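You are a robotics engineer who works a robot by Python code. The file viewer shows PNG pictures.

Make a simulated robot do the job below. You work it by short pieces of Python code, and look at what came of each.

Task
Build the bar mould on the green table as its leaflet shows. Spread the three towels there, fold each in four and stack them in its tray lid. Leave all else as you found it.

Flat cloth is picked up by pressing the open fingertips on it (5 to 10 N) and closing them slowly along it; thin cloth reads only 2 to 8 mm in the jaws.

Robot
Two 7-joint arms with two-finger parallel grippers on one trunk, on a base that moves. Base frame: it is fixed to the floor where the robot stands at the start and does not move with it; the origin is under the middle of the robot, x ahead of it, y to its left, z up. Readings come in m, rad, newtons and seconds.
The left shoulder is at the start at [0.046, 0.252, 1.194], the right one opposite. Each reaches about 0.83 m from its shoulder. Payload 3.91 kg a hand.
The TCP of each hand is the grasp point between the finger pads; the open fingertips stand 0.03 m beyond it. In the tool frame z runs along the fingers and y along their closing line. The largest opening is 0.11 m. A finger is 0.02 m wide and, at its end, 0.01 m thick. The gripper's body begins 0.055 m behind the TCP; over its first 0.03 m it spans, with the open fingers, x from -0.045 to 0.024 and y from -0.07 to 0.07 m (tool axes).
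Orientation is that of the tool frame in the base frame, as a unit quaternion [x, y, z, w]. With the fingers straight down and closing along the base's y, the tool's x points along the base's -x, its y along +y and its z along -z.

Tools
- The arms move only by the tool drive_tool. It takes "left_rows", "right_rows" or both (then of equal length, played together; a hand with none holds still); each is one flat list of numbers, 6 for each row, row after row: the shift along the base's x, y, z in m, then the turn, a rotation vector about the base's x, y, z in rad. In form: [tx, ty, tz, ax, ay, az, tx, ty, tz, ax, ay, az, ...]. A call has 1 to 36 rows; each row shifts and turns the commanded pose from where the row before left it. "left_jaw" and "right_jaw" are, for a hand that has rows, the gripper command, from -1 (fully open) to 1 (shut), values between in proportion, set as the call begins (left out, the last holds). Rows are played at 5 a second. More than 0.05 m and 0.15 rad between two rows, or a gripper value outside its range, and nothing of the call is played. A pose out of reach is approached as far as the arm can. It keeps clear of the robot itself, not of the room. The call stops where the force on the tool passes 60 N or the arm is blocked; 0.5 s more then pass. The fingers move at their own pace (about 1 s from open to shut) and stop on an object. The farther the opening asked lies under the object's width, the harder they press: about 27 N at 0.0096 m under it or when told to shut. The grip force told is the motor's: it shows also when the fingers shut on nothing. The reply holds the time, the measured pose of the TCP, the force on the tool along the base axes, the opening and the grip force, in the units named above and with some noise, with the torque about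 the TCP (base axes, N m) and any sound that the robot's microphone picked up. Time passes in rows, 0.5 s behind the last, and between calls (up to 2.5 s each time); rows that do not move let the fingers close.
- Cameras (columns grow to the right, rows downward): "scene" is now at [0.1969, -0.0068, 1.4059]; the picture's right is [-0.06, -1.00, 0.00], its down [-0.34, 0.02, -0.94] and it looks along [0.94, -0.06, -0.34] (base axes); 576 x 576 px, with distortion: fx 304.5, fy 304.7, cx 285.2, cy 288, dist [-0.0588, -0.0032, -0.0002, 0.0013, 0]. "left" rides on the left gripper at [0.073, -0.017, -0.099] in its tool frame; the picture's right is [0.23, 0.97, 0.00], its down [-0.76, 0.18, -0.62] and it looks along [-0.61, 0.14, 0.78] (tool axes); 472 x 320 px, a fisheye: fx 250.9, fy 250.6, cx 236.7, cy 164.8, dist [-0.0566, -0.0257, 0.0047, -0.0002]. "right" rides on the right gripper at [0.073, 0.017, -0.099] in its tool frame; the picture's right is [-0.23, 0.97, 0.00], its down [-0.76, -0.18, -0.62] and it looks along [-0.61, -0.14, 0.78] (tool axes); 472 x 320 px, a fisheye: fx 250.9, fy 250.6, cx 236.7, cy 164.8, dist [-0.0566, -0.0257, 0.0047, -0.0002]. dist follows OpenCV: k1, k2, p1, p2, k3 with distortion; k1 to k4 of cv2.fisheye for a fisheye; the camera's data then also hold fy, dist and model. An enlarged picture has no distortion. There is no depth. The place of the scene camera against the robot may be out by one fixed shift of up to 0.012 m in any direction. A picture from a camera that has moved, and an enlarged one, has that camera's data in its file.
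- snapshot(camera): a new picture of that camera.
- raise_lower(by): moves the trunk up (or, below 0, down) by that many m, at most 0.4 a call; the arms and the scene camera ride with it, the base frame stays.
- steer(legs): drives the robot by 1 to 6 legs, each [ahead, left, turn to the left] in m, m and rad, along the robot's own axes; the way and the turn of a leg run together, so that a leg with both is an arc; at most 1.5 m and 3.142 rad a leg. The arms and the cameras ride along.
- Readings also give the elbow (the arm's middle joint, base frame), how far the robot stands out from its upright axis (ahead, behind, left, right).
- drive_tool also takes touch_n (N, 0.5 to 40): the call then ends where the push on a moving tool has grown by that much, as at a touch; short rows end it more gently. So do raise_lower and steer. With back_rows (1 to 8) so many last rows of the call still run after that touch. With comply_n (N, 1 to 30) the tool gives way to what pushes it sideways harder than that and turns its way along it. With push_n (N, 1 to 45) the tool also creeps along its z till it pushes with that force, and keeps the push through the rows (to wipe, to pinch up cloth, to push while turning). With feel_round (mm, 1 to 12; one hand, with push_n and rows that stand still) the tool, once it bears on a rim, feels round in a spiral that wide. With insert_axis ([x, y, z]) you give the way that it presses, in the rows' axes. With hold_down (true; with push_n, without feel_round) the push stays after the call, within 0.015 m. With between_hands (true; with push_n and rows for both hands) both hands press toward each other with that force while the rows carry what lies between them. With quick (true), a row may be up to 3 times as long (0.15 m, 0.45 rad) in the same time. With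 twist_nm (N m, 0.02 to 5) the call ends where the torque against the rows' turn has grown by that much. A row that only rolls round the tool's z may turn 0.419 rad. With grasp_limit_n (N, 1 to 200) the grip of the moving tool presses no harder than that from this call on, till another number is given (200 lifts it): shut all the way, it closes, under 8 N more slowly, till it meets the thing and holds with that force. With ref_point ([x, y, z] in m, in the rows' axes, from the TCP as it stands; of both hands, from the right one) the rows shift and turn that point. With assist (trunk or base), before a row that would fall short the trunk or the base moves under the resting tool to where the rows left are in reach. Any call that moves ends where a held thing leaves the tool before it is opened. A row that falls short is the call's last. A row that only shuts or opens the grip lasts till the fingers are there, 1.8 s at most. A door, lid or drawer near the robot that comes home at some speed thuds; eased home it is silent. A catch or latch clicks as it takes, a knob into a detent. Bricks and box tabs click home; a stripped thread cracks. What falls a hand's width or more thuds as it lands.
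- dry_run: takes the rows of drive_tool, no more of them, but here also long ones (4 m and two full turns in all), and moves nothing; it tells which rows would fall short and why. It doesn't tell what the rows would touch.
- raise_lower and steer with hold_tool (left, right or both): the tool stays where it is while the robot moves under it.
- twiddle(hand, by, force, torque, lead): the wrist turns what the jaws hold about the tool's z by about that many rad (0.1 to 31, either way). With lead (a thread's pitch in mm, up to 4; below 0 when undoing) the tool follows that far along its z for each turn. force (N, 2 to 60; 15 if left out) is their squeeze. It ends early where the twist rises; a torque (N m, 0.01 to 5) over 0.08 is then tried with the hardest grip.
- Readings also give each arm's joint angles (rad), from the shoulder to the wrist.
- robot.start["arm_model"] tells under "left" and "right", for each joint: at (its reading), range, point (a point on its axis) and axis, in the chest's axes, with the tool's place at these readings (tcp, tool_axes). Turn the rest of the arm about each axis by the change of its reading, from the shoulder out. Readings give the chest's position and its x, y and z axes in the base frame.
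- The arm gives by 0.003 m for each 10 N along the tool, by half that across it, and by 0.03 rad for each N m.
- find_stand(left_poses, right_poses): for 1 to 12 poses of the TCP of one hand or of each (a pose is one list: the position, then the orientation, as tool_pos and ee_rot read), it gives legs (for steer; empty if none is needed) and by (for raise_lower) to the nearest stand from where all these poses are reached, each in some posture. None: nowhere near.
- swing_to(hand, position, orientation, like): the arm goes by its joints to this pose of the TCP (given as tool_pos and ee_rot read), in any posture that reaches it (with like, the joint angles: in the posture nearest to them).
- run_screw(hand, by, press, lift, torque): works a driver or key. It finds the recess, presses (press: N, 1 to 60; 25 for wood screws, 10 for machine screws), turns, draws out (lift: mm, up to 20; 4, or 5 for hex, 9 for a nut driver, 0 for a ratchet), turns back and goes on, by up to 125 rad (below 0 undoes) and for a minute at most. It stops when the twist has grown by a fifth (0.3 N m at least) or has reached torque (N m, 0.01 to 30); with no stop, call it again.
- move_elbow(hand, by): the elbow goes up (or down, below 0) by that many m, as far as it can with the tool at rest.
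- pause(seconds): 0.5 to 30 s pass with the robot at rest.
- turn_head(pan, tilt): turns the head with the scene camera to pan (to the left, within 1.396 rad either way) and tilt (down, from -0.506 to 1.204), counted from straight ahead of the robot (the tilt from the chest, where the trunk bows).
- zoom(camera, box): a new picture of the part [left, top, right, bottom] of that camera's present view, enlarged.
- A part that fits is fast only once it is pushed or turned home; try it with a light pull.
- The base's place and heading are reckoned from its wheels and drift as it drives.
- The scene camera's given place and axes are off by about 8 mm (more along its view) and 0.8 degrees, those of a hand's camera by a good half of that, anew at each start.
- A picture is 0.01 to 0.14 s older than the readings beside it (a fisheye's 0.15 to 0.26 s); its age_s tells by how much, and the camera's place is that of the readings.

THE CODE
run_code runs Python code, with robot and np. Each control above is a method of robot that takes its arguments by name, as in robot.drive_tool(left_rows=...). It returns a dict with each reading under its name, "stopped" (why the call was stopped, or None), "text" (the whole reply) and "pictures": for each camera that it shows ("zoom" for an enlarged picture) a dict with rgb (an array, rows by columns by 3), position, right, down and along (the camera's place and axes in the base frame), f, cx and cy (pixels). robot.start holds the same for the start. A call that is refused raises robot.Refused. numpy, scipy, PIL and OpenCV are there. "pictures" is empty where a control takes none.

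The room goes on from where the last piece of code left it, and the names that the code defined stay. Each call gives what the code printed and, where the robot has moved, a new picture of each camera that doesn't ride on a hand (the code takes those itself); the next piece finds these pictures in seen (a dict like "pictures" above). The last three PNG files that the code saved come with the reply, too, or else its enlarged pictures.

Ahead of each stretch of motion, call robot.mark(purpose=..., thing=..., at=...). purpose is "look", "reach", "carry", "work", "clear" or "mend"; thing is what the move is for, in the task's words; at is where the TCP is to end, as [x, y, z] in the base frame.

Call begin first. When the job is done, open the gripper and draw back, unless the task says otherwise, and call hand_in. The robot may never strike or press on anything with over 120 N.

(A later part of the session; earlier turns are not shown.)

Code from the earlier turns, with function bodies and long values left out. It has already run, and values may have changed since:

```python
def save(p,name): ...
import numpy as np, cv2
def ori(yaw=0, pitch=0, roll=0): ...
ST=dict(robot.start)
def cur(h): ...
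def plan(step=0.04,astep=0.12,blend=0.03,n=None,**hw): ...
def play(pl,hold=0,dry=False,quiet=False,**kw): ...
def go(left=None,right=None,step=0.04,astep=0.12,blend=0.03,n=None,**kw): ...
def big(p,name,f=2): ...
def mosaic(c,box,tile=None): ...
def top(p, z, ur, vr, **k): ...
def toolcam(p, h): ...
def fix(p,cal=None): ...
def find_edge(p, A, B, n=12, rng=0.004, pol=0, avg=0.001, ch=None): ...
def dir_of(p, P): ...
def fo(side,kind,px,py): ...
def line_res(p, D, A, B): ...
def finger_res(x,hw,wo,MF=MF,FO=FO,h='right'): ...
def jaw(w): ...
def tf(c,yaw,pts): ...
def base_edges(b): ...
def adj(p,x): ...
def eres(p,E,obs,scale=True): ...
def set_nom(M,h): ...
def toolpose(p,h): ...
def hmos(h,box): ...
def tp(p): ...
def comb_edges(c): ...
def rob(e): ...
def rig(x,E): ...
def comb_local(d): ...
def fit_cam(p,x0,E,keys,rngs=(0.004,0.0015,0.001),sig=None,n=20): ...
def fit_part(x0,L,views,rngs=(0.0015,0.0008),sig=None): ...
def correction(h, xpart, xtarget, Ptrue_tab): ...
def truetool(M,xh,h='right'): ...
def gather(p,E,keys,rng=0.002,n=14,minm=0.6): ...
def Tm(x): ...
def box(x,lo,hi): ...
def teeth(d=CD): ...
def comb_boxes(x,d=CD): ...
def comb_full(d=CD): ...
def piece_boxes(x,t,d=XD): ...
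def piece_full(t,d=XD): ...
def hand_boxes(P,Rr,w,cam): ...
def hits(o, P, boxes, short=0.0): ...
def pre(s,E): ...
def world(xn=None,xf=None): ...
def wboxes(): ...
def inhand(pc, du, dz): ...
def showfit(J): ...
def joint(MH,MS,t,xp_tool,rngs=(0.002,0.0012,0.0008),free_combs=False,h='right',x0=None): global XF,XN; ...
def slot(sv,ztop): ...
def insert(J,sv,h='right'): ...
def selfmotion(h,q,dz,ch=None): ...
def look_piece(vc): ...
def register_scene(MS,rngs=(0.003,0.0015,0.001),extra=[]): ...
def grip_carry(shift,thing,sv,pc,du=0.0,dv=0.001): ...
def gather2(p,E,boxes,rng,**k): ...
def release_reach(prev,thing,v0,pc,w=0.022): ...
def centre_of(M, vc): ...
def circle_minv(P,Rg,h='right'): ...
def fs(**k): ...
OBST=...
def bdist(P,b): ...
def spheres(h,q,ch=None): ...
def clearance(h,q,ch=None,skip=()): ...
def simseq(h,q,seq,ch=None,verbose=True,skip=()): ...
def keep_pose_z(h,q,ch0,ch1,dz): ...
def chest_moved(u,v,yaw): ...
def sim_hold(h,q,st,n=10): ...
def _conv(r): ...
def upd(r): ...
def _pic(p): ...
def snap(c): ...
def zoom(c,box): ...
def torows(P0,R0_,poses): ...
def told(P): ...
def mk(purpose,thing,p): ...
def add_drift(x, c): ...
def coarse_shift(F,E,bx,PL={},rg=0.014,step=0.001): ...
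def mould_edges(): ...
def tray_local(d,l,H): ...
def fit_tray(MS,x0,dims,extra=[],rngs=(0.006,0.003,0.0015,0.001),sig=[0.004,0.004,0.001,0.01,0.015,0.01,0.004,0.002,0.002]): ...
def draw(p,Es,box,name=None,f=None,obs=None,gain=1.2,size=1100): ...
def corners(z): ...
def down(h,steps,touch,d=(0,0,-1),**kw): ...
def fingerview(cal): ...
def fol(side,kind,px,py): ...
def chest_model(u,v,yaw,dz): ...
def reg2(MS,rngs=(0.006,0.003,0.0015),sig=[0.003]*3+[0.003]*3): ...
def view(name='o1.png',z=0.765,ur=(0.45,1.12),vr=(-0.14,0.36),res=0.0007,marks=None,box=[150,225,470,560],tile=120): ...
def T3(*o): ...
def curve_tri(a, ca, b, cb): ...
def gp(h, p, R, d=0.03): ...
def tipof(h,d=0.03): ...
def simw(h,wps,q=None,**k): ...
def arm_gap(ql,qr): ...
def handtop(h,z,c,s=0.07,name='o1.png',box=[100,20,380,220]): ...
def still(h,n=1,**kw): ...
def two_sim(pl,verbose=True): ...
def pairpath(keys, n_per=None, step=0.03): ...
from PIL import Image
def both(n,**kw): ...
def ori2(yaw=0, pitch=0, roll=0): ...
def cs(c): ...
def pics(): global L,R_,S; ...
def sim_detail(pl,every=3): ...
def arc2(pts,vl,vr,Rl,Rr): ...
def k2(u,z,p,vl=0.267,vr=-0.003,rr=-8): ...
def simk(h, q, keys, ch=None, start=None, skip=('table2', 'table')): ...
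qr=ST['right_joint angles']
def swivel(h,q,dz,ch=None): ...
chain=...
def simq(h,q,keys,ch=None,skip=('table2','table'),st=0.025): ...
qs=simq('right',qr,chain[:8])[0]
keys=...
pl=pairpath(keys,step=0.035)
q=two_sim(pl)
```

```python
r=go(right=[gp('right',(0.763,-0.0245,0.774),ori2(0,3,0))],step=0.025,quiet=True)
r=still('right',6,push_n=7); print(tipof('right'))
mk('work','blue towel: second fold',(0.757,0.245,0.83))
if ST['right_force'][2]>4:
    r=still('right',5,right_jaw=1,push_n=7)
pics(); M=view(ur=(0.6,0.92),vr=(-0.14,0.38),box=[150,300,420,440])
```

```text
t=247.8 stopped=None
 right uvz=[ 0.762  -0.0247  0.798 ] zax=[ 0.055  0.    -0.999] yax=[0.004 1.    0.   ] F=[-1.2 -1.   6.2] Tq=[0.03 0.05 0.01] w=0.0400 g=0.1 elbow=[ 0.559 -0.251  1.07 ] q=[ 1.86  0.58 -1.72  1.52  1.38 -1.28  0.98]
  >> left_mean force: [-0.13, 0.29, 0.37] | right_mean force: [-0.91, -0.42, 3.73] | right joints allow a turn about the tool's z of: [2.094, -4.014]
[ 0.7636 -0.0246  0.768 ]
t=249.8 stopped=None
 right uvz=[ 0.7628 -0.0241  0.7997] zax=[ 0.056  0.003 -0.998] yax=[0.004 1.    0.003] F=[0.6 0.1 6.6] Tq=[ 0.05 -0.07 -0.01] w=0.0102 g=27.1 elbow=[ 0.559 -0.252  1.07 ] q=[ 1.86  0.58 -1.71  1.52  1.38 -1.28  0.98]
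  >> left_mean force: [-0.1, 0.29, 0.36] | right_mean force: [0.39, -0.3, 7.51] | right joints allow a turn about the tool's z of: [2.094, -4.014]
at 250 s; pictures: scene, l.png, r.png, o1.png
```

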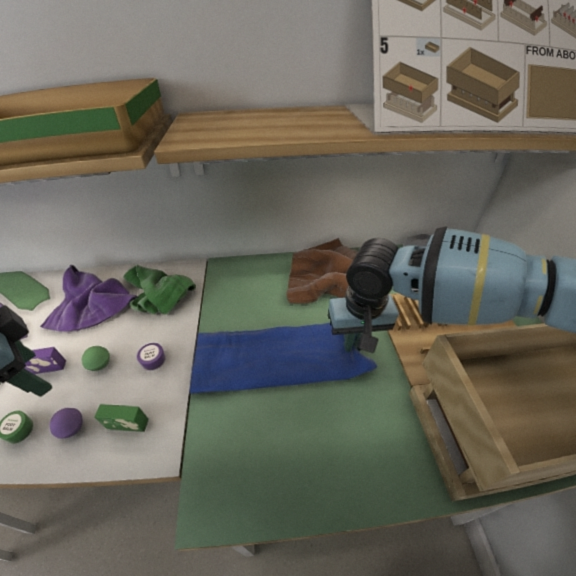

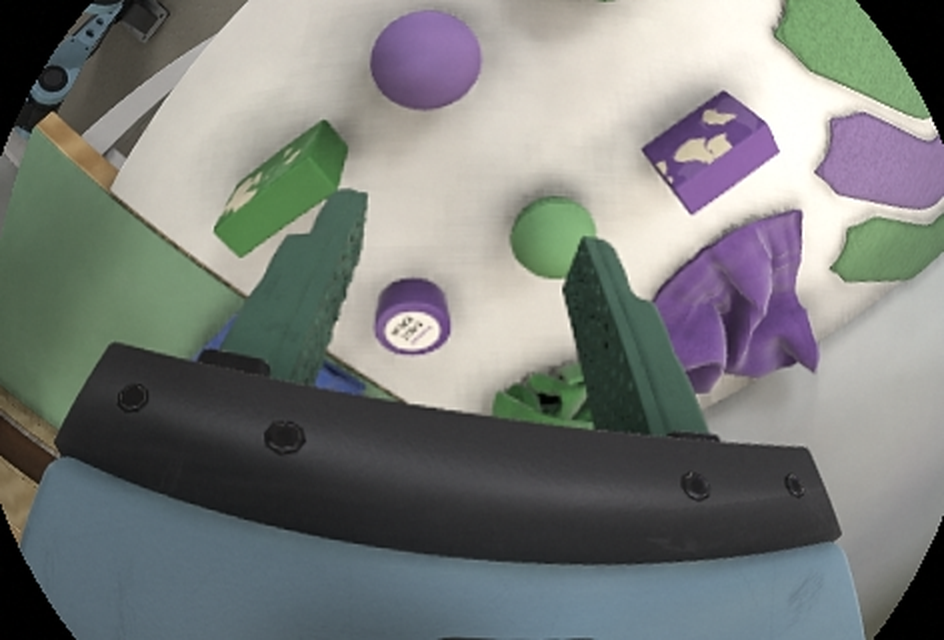

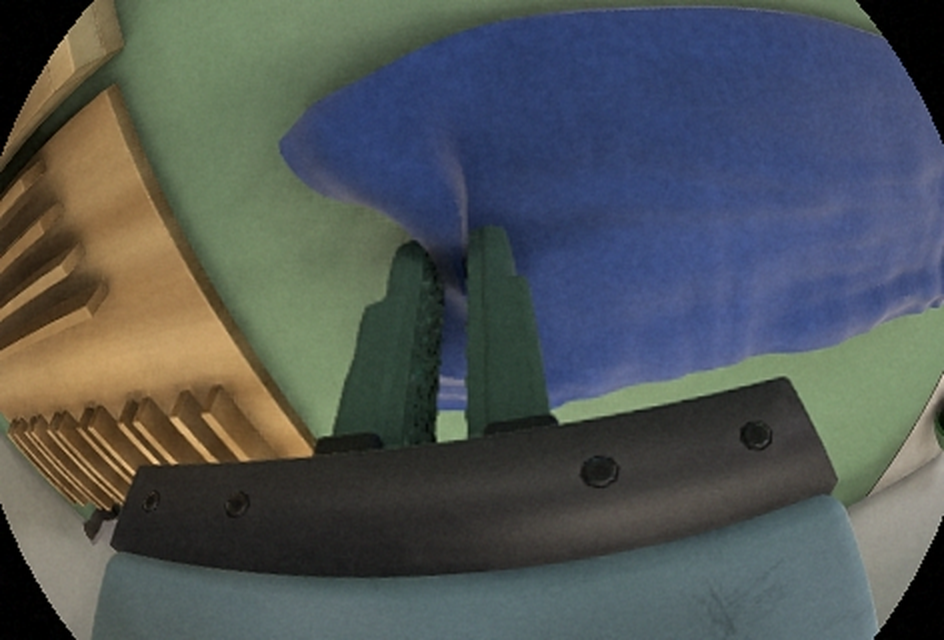

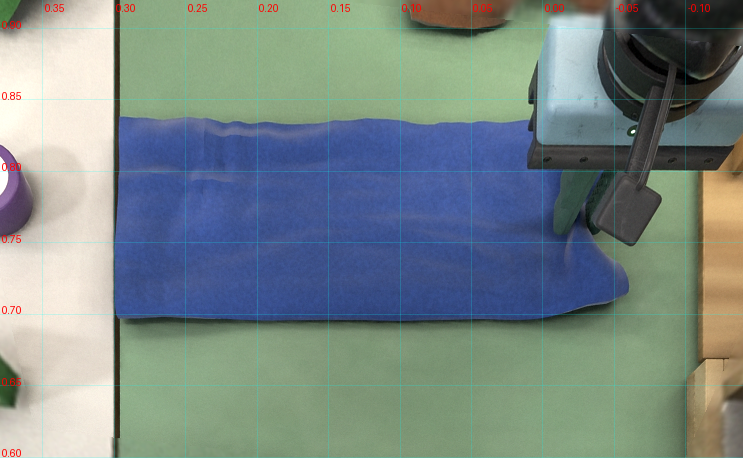

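```python
pts=[(-0.019,0.795,3,0),(0.01,0.84,5,0),(0.06,0.875,8,0),(0.12,0.885,11,-2),(0.18,0.862,14,-4),(0.213,0.832,16,-5),(0.230,0.808,17,-5)]
w=[gp('right',(0.7645,v,z),ori2(0,p,rl)) for v,z,p,rl in pts]
pl=plan(step=0.022,right=w,blend=0.02); sim_detail(pl,4)
r=play(pl,hold=2)
pics(); M=view(ur=(0.6,0.92),vr=(-0.04,0.38),box=[150,300,420,440],res=0.0005)
```

```text
0  | r el [ 0.56 -0.25  1.08] q [ 1.9  0.6 -1.7  1.5  1.4 -1.3  1. ] (0.034, 'fore', 'trayF')
4  | r el [ 0.57 -0.23  1.11] q [ 2.   0.5 -1.7  1.6  1.4 -1.4  1.1] (0.084, 'wrist', 'shelf')
8  | r el [ 0.6  -0.17  1.12] q [ 2.   0.3 -1.6  1.5  1.4 -1.5  1.2] (0.091, 'body', 'shelf')
12  | r el [ 0.6  -0.09  1.11] q [ 2.   0.1 -1.7  1.4  1.3 -1.4  1.3] (0.112, 'elbow', 'trayL')
16  | r el [ 0.6  -0.03  1.08] q [ 1.9 -0.1 -1.8  1.2  1.2 -1.4  1.4] (0.097, 'elbow', 'trayL')
t=253.7 stopped=None
 right uvz=[0.7551 0.2312 0.8326] zax=[ 0.286 -0.084 -0.955] yax=[-0.002  0.996 -0.088] F=[ 0.1 -0.3  0.1] Tq=[0.04 0.03 0.02] w=0.0086 g=23.8 elbow=[ 0.597 -0.035  1.08 ] q=[ 1.92 -0.08 -1.76  1.21  1.2  -1.38  1.36]
  >> left_mean force: [-0.17, 0.21, 0.16] | right_mean force: [0.08, -0.21, -0.14] | right joints allow a turn about the tool's z of: [2.094, -4.363]
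at 254 s; pictures: scene, l.png, r.png, o1.png
```

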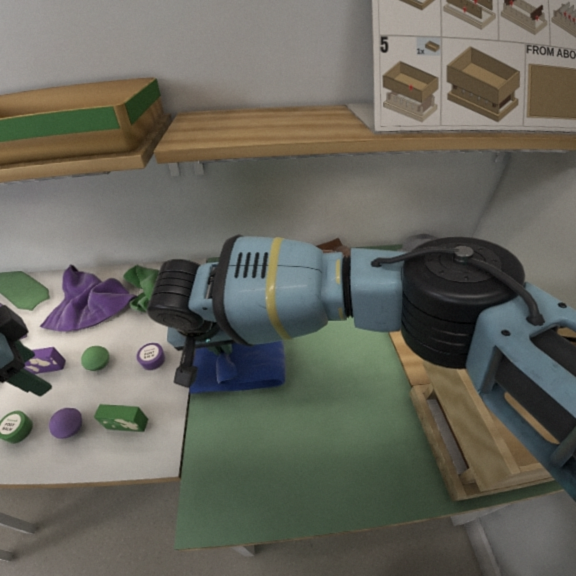

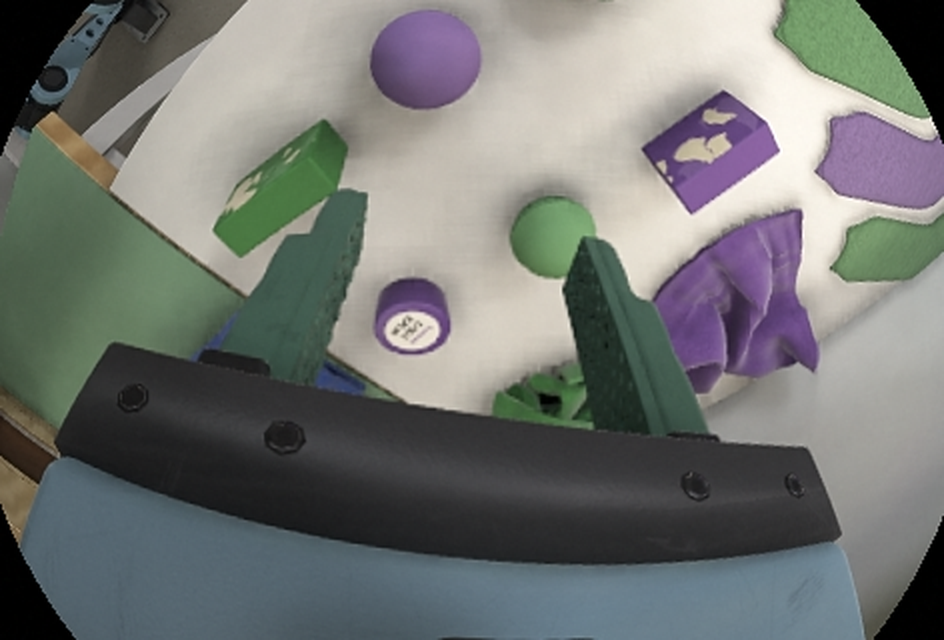

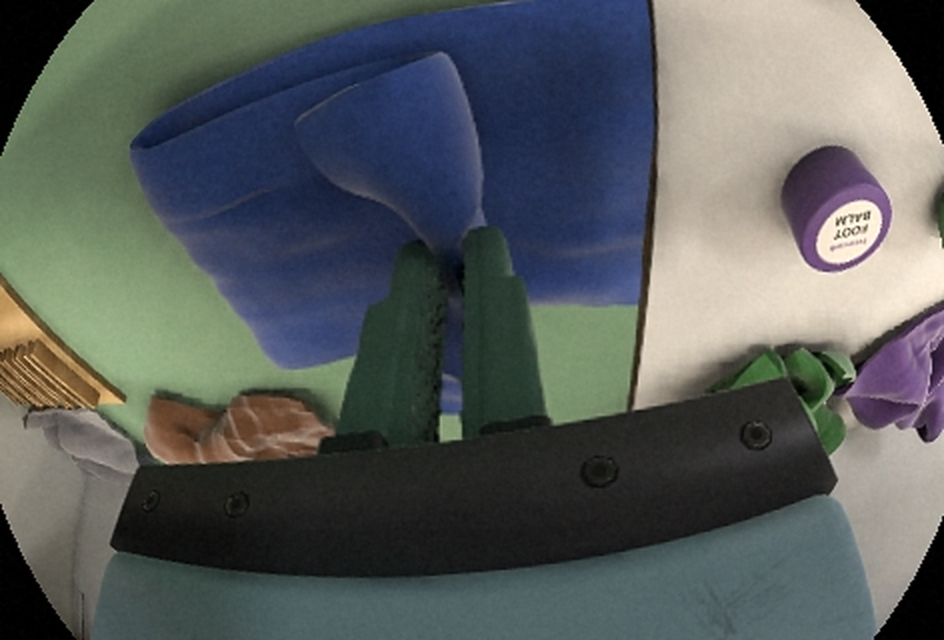

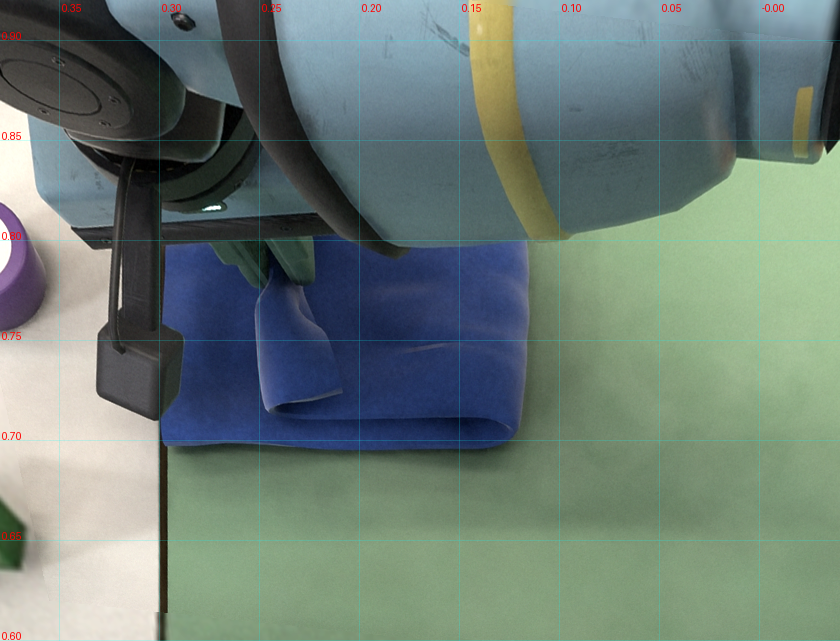

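```python
r=go(right=[gp('right',(0.7635,0.243,0.806),ori2(0,17,-5))],step=0.012,quiet=True)
w=[gp('right',(0.7635,v,z),ori2(0,p,rl)) for v,z,p,rl in [(0.241,0.790,17,-4),(0.265,0.788,18,-2),(0.298,0.788,19,0),(0.30,0.83,19,0)]]
pl=plan(step=0.014,right=w,blend=0.008); pl['right']=[cur('right')]*2+pl['right']; sim_detail(pl,3)
r=play(pl,hold=2,right_jaw=jaw(0.045))
pics(); M=view(ur=(0.6,0.92),vr=(-0.04,0.38),box=[150,300,420,440],res=0.0005)
```

```text
0  | r el [ 0.59 -0.02  1.08] q [ 1.9 -0.1 -1.8  1.2  1.2 -1.4  1.4] (0.099, 'elbow', 'trayL')
3  | r el [ 0.59 -0.02  1.07] q [ 1.9 -0.1 -1.8  1.1  1.2 -1.3  1.4] (0.091, 'elbow', 'trayL')
6  | r el [0.58 0.01 1.06] q [ 1.9 -0.2 -1.8  1.   1.2 -1.3  1.4] (0.105, 'elbow', 'trayL')
9  | r el [0.58 0.02 1.08] q [ 1.9 -0.2 -1.7  1.   1.2 -1.3  1.4] (0.121, 'elbow', 'trayL')
10  | r el [0.58 0.01 1.09] q [ 1.9 -0.2 -1.7  1.1  1.2 -1.3  1.4] (0.123, 'elbow', 'trayL')
t=257.7 stopped=None
 right uvz=[0.7538 0.3005 0.8584] zax=[ 0.324 -0.005 -0.946] yax=[ 0.009  1.    -0.002] F=[ 0.1 -0.5 -0.1] Tq=[ 0.05 -0.    0.02] w=0.0445 g=0.1 elbow=[0.583 0.017 1.084] q=[ 1.92 -0.24 -1.7   1.04  1.18 -1.35  1.37]
  >> left_mean force: [-0.26, 0.21, 0.24] | right_mean force: [-0.19, -0.18, 0.14] | right joints allow a turn about the tool's z of: [1.745, -4.014]
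at 258 s; pictures: scene, l.png, r.png, o1.png
```

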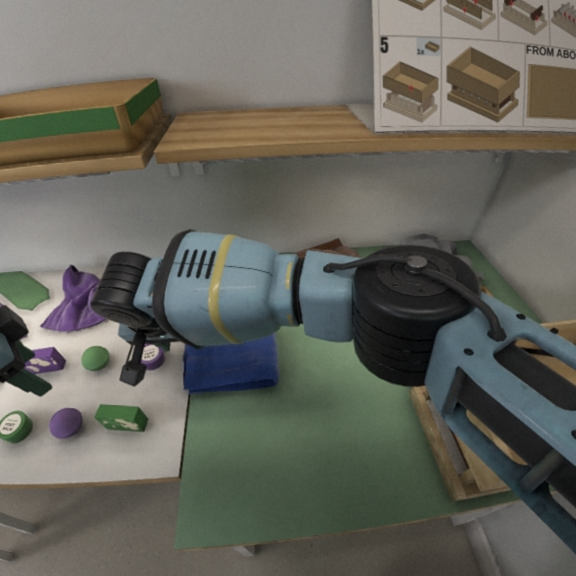

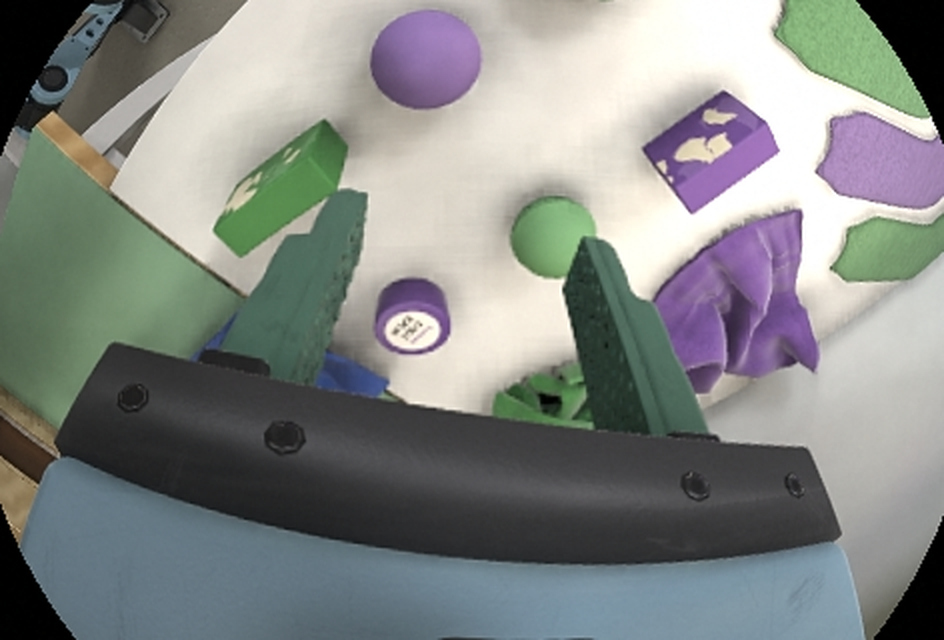

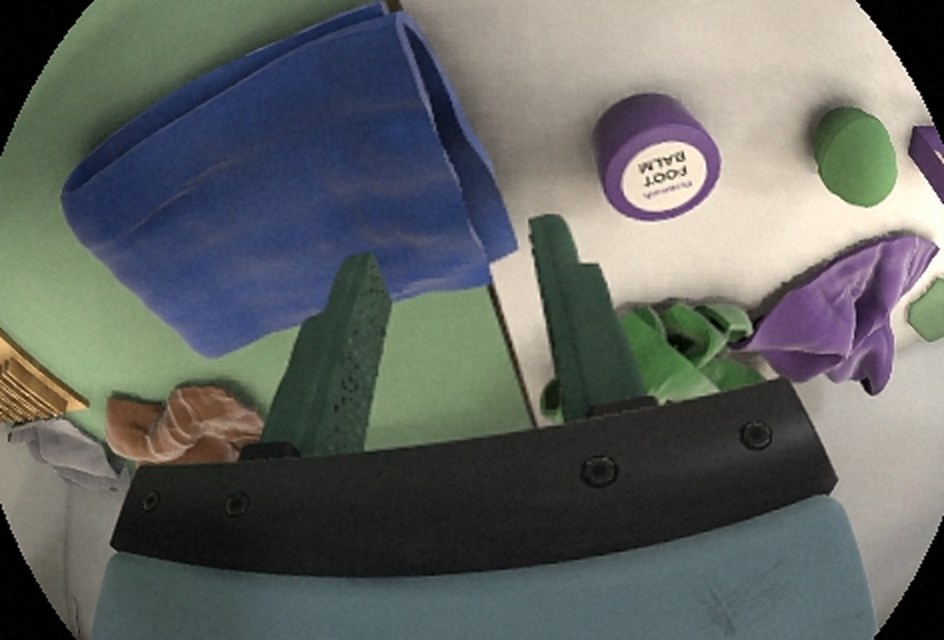

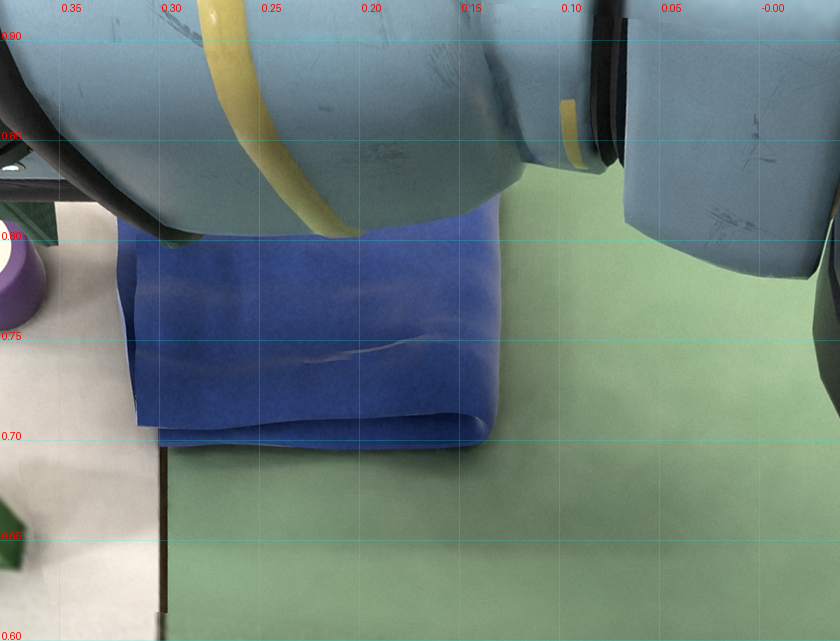

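```python
mk('reach','folded blue towel',(0.76,0.177,0.805))
w=[gp('right',(0.765,0.24,0.845),ori2(0,14,0)),gp('right',(0.766,0.178,0.82),ori2(0,8,0))]
pl=plan(step=0.03,right=w); sim_detail(pl,3)
r=play(pl,hold=2,right_jaw=jaw(0.075))
handtop('right',0.778,(0.766,0.19),s=0.09,name='o3.png')
Mb=fix(mosaic('scene',[275,225,385,320],tile=96)); big(Mb,'z.png') if False else None
z=zoom('scene',[275,215,385,325]); save(z,'z.png')
pics()
```

```text
0  | r el [0.59 0.   1.09] q [ 1.9 -0.2 -1.7  1.1  1.2 -1.4  1.4] (0.116, 'elbow', 'trayL')
3  | r el [ 0.6  -0.07  1.09] q [ 1.9  0.  -1.6  1.3  1.3 -1.4  1.3] (0.088, 'elbow', 'trayL')
5  | r el [ 0.6  -0.1   1.08] q [ 1.9  0.1 -1.6  1.3  1.3 -1.4  1.2] (0.078, 'elbow', 'trayL')
t=259.4 stopped=None
 right uvz=[0.761  0.1777 0.8491] zax=[ 0.138  0.008 -0.99 ] yax=[-0.006  1.     0.007] F=[-0.1 -0.   0.1] Tq=[ 0.   -0.01  0.  ] w=0.0746 g=0.1 elbow=[ 0.601 -0.099  1.083] q=[ 1.92  0.11 -1.67  1.31  1.34 -1.38  1.24]
  >> left_mean force: [-0.06, 0.68, 0.14] | right_mean force: [-0.34, -0.14, -0.12] | right joints allow a turn about the tool's z of: [1.745, -4.189]
at 259 s; pictures: scene, z.png, l.png, r.png
```

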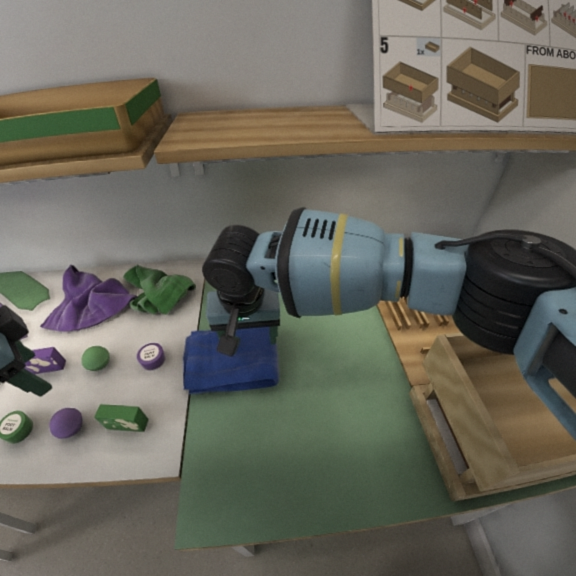

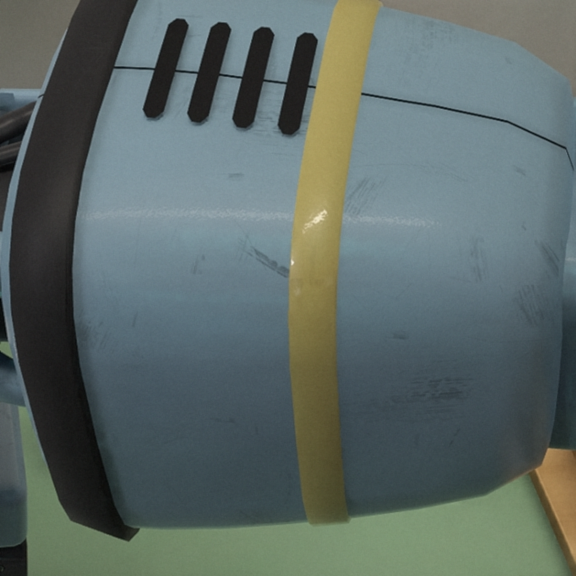

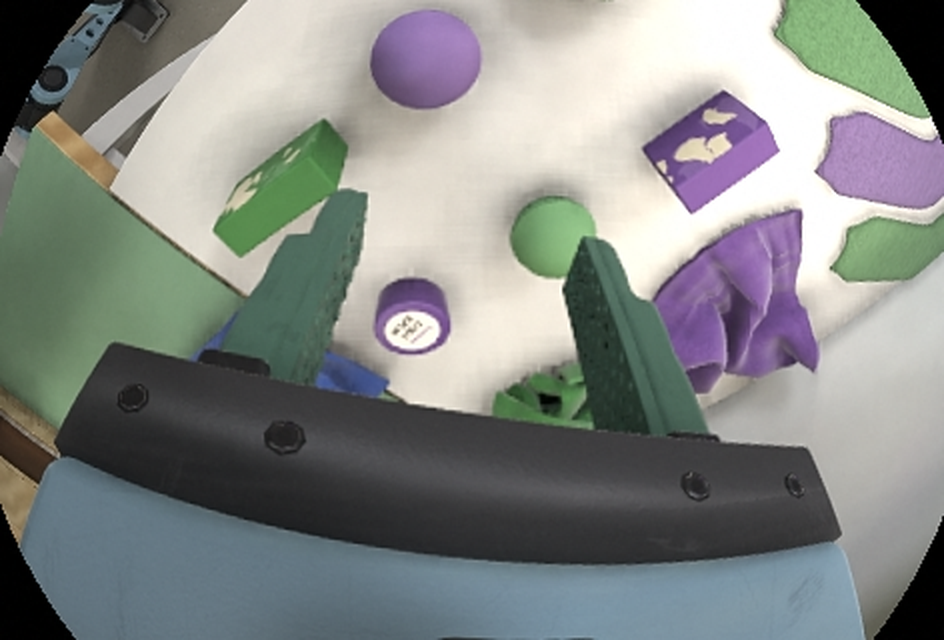

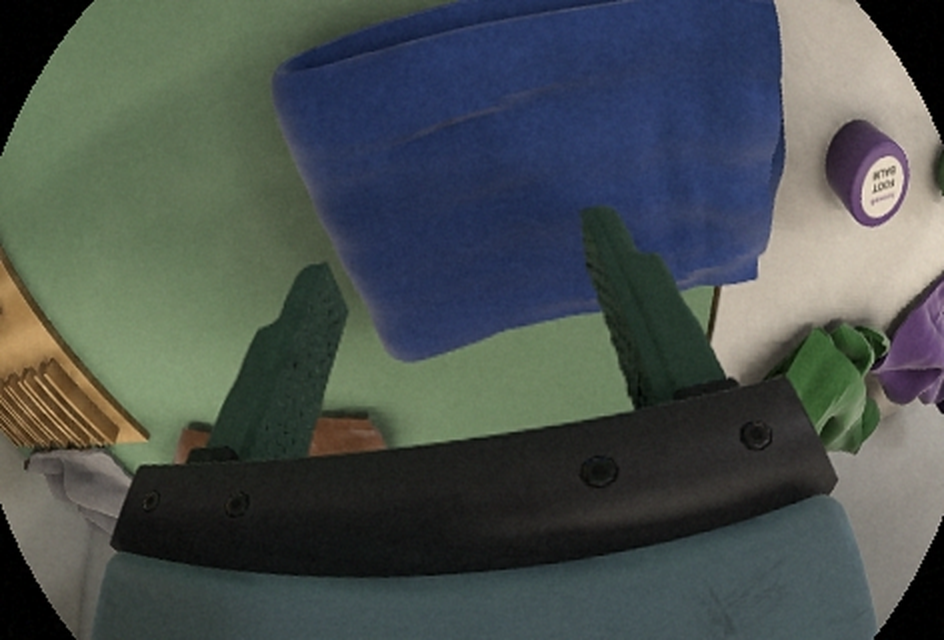

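View o3.png

```text
The path o3.png is not an absolute path, it should start with `/`. Maybe you meant /o3.png?
```

```python
handtop('right',0.778,(0.766,0.21),s=0.12,name='o3.png',box=[90,0,420,220])
```

```text
at 259 s; pictures: o3.png
```

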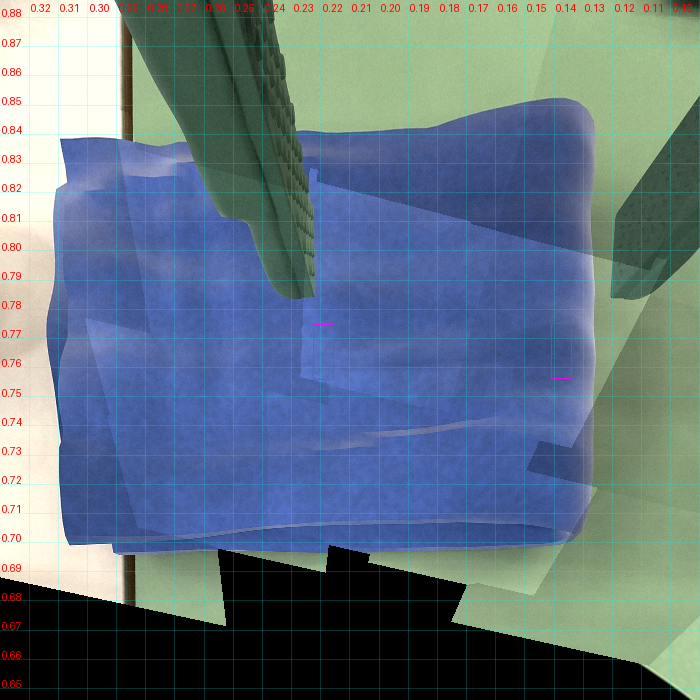

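```python
r=go(right=[gp('right',(0.767,0.1765,0.783),ori2(0,5,0))],step=0.02,quiet=True)
r=still('right',7,push_n=8); print(tipof('right'))
if ST['right_force'][2]>5:
    r=still('right',6,right_jaw=1,push_n=8); print(tipof('right'))
pics(); M=view(ur=(0.6,0.92),vr=(-0.04,0.38),box=[150,300,420,440],res=0.0005)
```

```text
t=261.9 stopped=None
 right uvz=[0.7656 0.1767 0.8045] zax=[ 0.094 -0.003 -0.996] yax=[-0.006  1.    -0.004] F=[-0.7  0.2  7. ] Tq=[ 0.14 -0.02  0.02] w=0.0746 g=0.0 elbow=[ 0.596 -0.084  1.056] q=[ 1.84  0.06 -1.68  1.18  1.33 -1.34  1.16]
  >> left_mean force: [0.05, 0.55, 0.15] | right_mean force: [-0.44, -0.42, 3.58] | right joints allow a turn about the tool's z of: [1.92, -4.189]
[0.7684 0.1766 0.7746]
t=264.9 stopped=None
 right uvz=[0.7668 0.1775 0.8044] zax=[ 0.094 -0.004 -0.996] yax=[ 0.005  1.    -0.004] F=[-1.2  1.   7.5] Tq=[ 0.07 -0.02 -0.02] w=0.0166 g=26.9 elbow=[ 0.596 -0.083  1.055] q=[ 1.83  0.06 -1.67  1.17  1.33 -1.35  1.16]
  >> left_mean force: [0.07, 0.57, 0.12] | right_mean force: [0.3, 0.93, 7.8] | right joints allow a turn about the tool's z of: [1.92, -4.189]
[0.7696 0.1773 0.7745]
at 265 s; pictures: scene, l.png, r.png, o1.png
```

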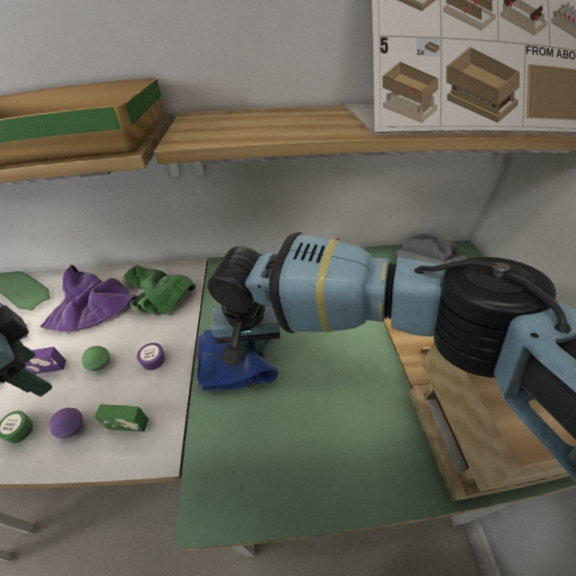

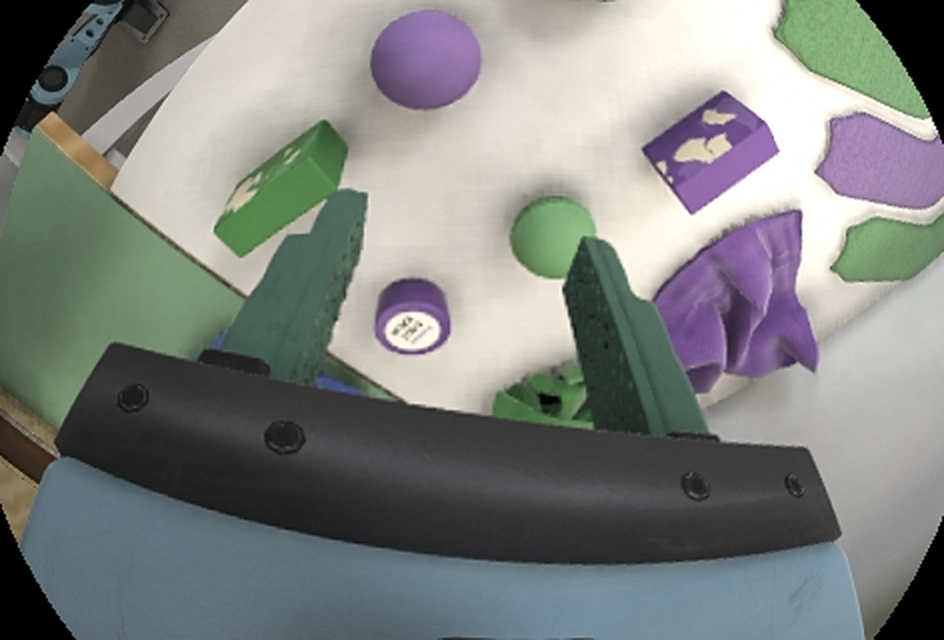

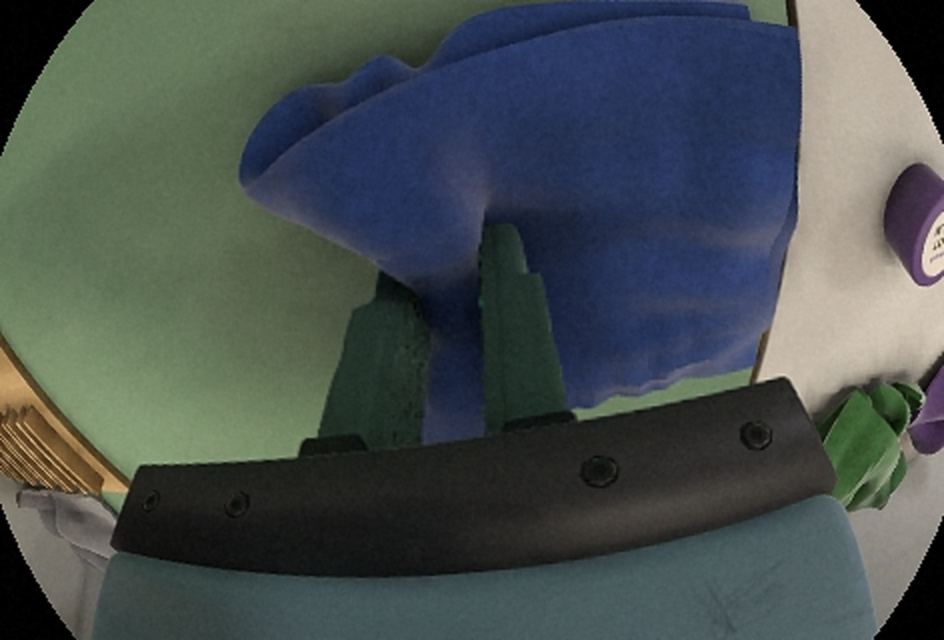

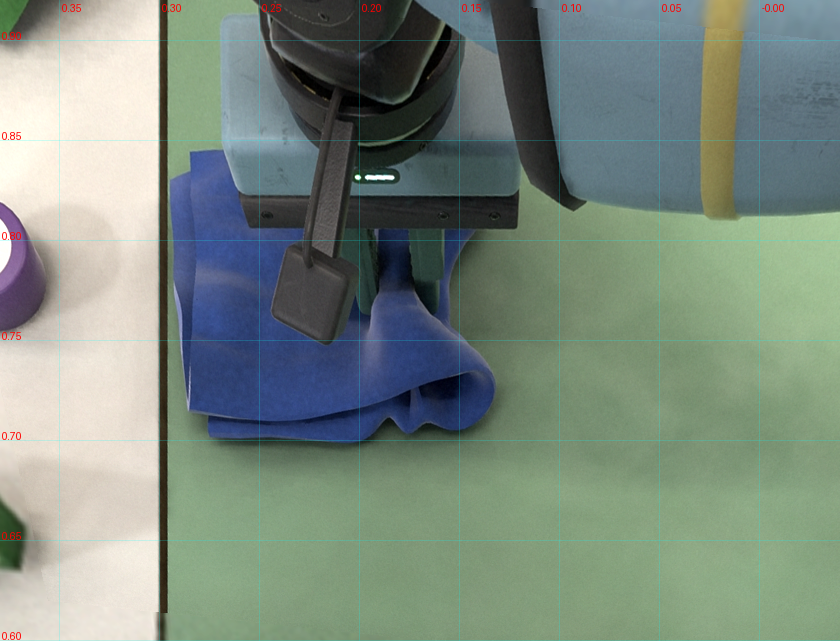

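```python
mk('carry','folded blue towel',(0.572,-0.28,0.905))
w=[gp('right',(0.765,0.182,0.83),ori2(0,6,0)),gp('right',(0.745,0.16,0.93),ori2(0,8,0)),gp('right',(0.66,0.02,1.04),ori2(0,8,3))]
pl=plan(step=0.03,right=w); sim_detail(pl,3)
r=play(pl,hold=2)
pics(); z=zoom('scene',[230,200,450,420]); save(z,'z.png')
```

```text
0  | r el [ 0.6  -0.09  1.06] q [ 1.9  0.1 -1.7  1.2  1.3 -1.4  1.2] (0.064, 'elbow', 'trayL')
3  | r el [ 0.6  -0.11  1.11] q [ 2.   0.1 -1.6  1.4  1.4 -1.5  1.3] (0.093, 'wrist', 'shelf')
6  | r el [ 0.6  -0.15  1.14] q [ 2.1  0.3 -1.5  1.6  1.5 -1.6  1.3] (0.09, 'body', 'shelf')
9  | r el [ 0.58 -0.21  1.16] q [ 2.1  0.5 -1.5  1.8  1.6 -1.6  1.4] (0.125, 'body', 'shelf')
12  | r el [ 0.55 -0.27  1.18] q [ 2.2  0.6 -1.4  2.   1.7 -1.7  1.4] (0.139, 'elbow', 'wallR')
13  | r el [ 0.54 -0.28  1.18] q [ 2.2  0.7 -1.4  2.   1.7 -1.7  1.4] (0.131, 'elbow', 'wallR')
t=268.3 stopped=None
 right uvz=[0.6547 0.0177 1.0656] zax=[ 0.138  0.045 -0.989] yax=[-0.     0.999  0.046] F=[ 0.2 -0.6 -0.4] Tq=[-0.01  0.04 -0.01] w=0.0163 g=27.5 elbow=[ 0.544 -0.279  1.181] q=[ 2.21  0.68 -1.37  2.02  1.7  -1.71  1.36]
  >> left_mean force: [-0.17, 0.43, 0.2] | right_mean force: [-0.31, -0.57, -0.36] | right joints allow a turn about the tool's z of: [1.571, -4.363]
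at 269 s; pictures: scene, l.png, r.png, z.png
```

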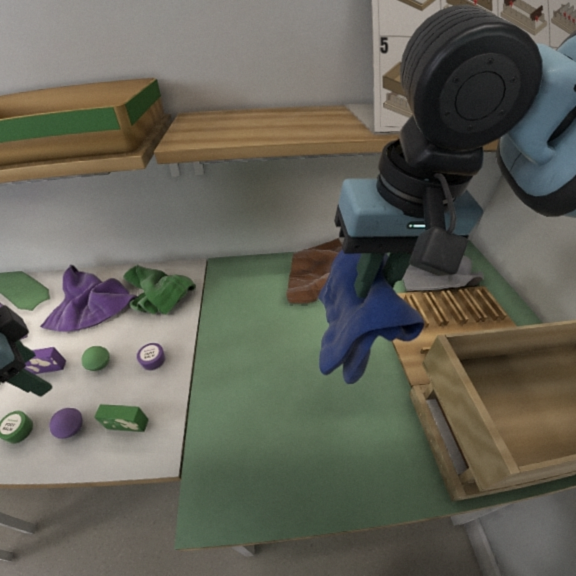

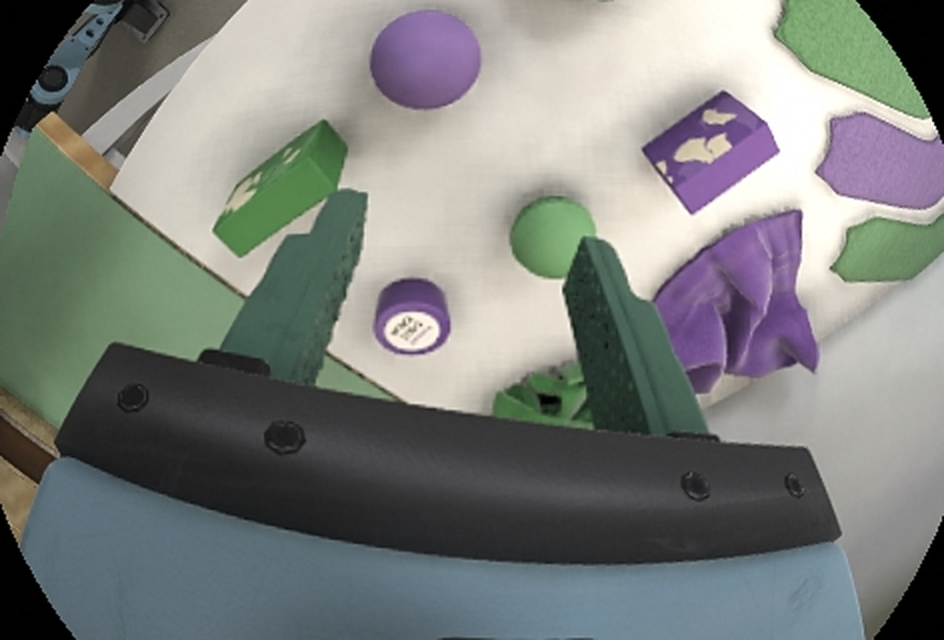

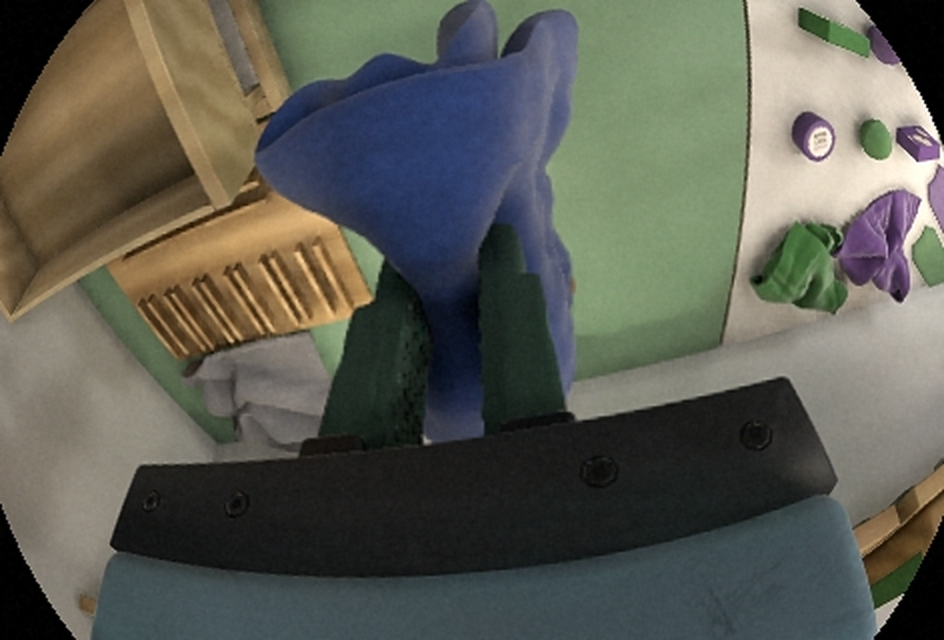

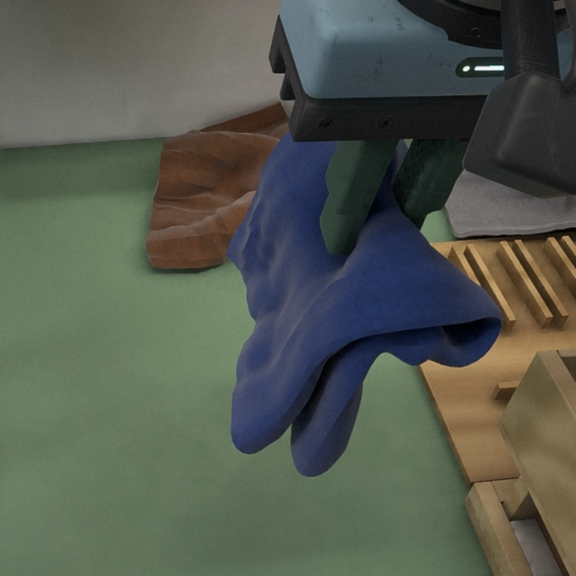

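```python
z=zoom('scene',[265,240,345,320]); 
im=np.clip(z['rgb'].astype(float)*1.7,0,255).astype(np.uint8); Image.fromarray(im).resize((900,900),Image.LANCZOS).save('z.png')
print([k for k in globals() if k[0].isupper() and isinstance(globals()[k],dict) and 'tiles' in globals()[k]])
```

```text
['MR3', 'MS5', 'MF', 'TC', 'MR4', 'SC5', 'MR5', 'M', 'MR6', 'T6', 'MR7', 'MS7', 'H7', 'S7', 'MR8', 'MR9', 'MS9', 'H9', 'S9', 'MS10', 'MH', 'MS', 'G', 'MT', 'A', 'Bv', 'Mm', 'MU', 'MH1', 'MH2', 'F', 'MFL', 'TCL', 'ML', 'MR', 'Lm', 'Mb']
at 269 s; pictures: z.png
```

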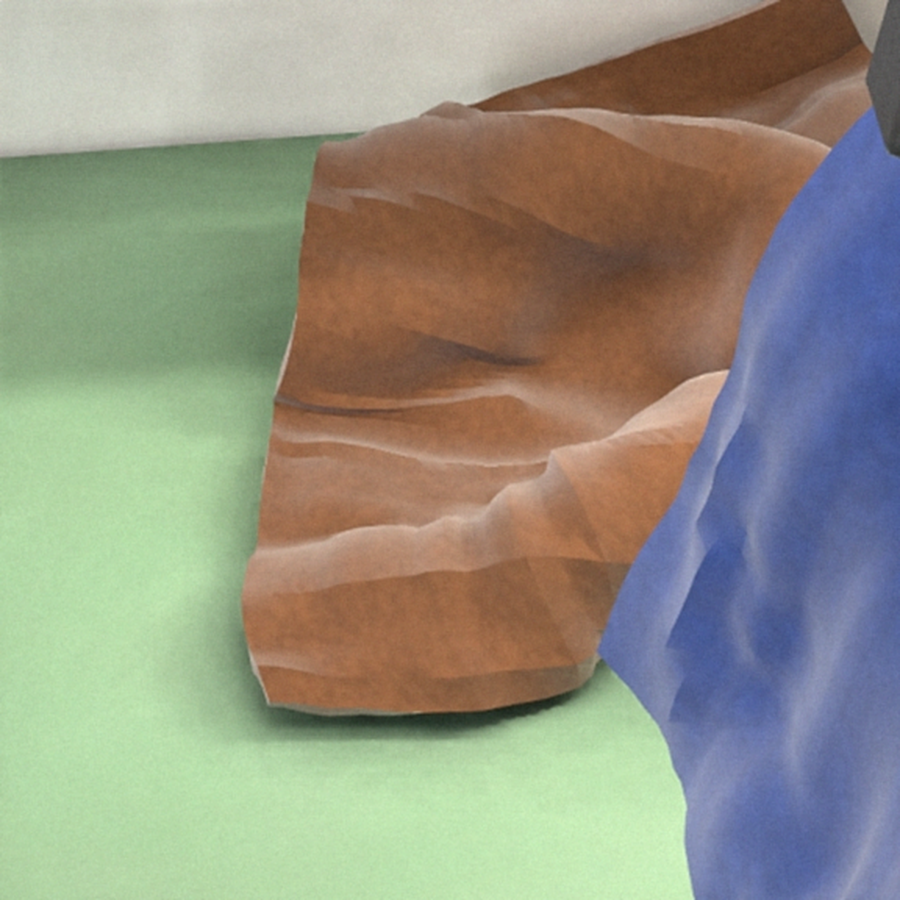

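```python
ql=ST['left_joint angles']
ks=[('mid',(0.78,0.30,0.88),ori(-50,24)),('hover',(0.872,0.135,0.815),ori(-45,35)),('grip',(0.92,0.078,0.768),ori(-40,38))]
simk('left',ql,ks)
w=[gp('left',k[1],k[2]) for k in ks[:2]]
pl=plan(step=0.035,left=w); pl2=dict(pl); pl2['right']=[cur('right')]*len(pl['left']); two_sim(pl2)
```

```text
mid      el [0.539 0.602 1.078] q [ 1.84  0.7  -1.43  1.73  1.35 -1.19  0.16] clr (0.098, 'wrist', 'shelf') err 0.000 marg 0.47
hover    el [0.587 0.446 1.03 ] q [ 1.74  0.19 -1.46  1.16  1.14 -0.89  0.23] clr (0.075, 'wrist', 'shelf') err 0.000 marg 0.60
grip     el [0.573 0.323 1.018] q [ 1.68 -0.18 -1.42  0.51  1.2  -0.7  -0.  ] clr (0.08, 'wrist', 'shelf') err 0.000 marg 0.22
13 rows {'gap': (0.154, 'wrist', 'body', 12), 'left': (0.075, 'wrist', 'shelf', 10), 'right': (0.131, 'elbow', 'wallR', 0)} err 0.000 marg 0.29 [ 1.74  0.19 -1.46  1.16  1.14 -0.89  0.23] [ 2.21  0.68 -1.37  2.02  1.69 -1.71  1.36]
at 269 s; pictures: none, as the robot has not moved
```

```python
mk('reach','brown towel, near left corner',(0.905,0.085,0.795))
r=play(pl,hold=2)
pics()
z=zoom('left',[150,60,320,190]); save(z,'z.png')
```

```text
t=272.4 stopped=None
 left uvz=[0.8624 0.1349 0.8417] zax=[ 0.401 -0.399 -0.825] yax=[0.707 0.708 0.001] F=[-0.6  0.6  0.5] Tq=[-0.04 -0.05  0.  ] w=0.0602 g=0.0 elbow=[0.588 0.445 1.03 ] q=[ 1.74  0.19 -1.46  1.16  1.14 -0.91  0.22]
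  >> left_mean force: [-0.11, 0.52, 0.45] | right_mean force: [-0.24, -0.23, -0.39] | left joints allow a turn about the tool's z of: [3.316, -3.316]
at 272 s; pictures: scene, l.png, r.png, z.png
```

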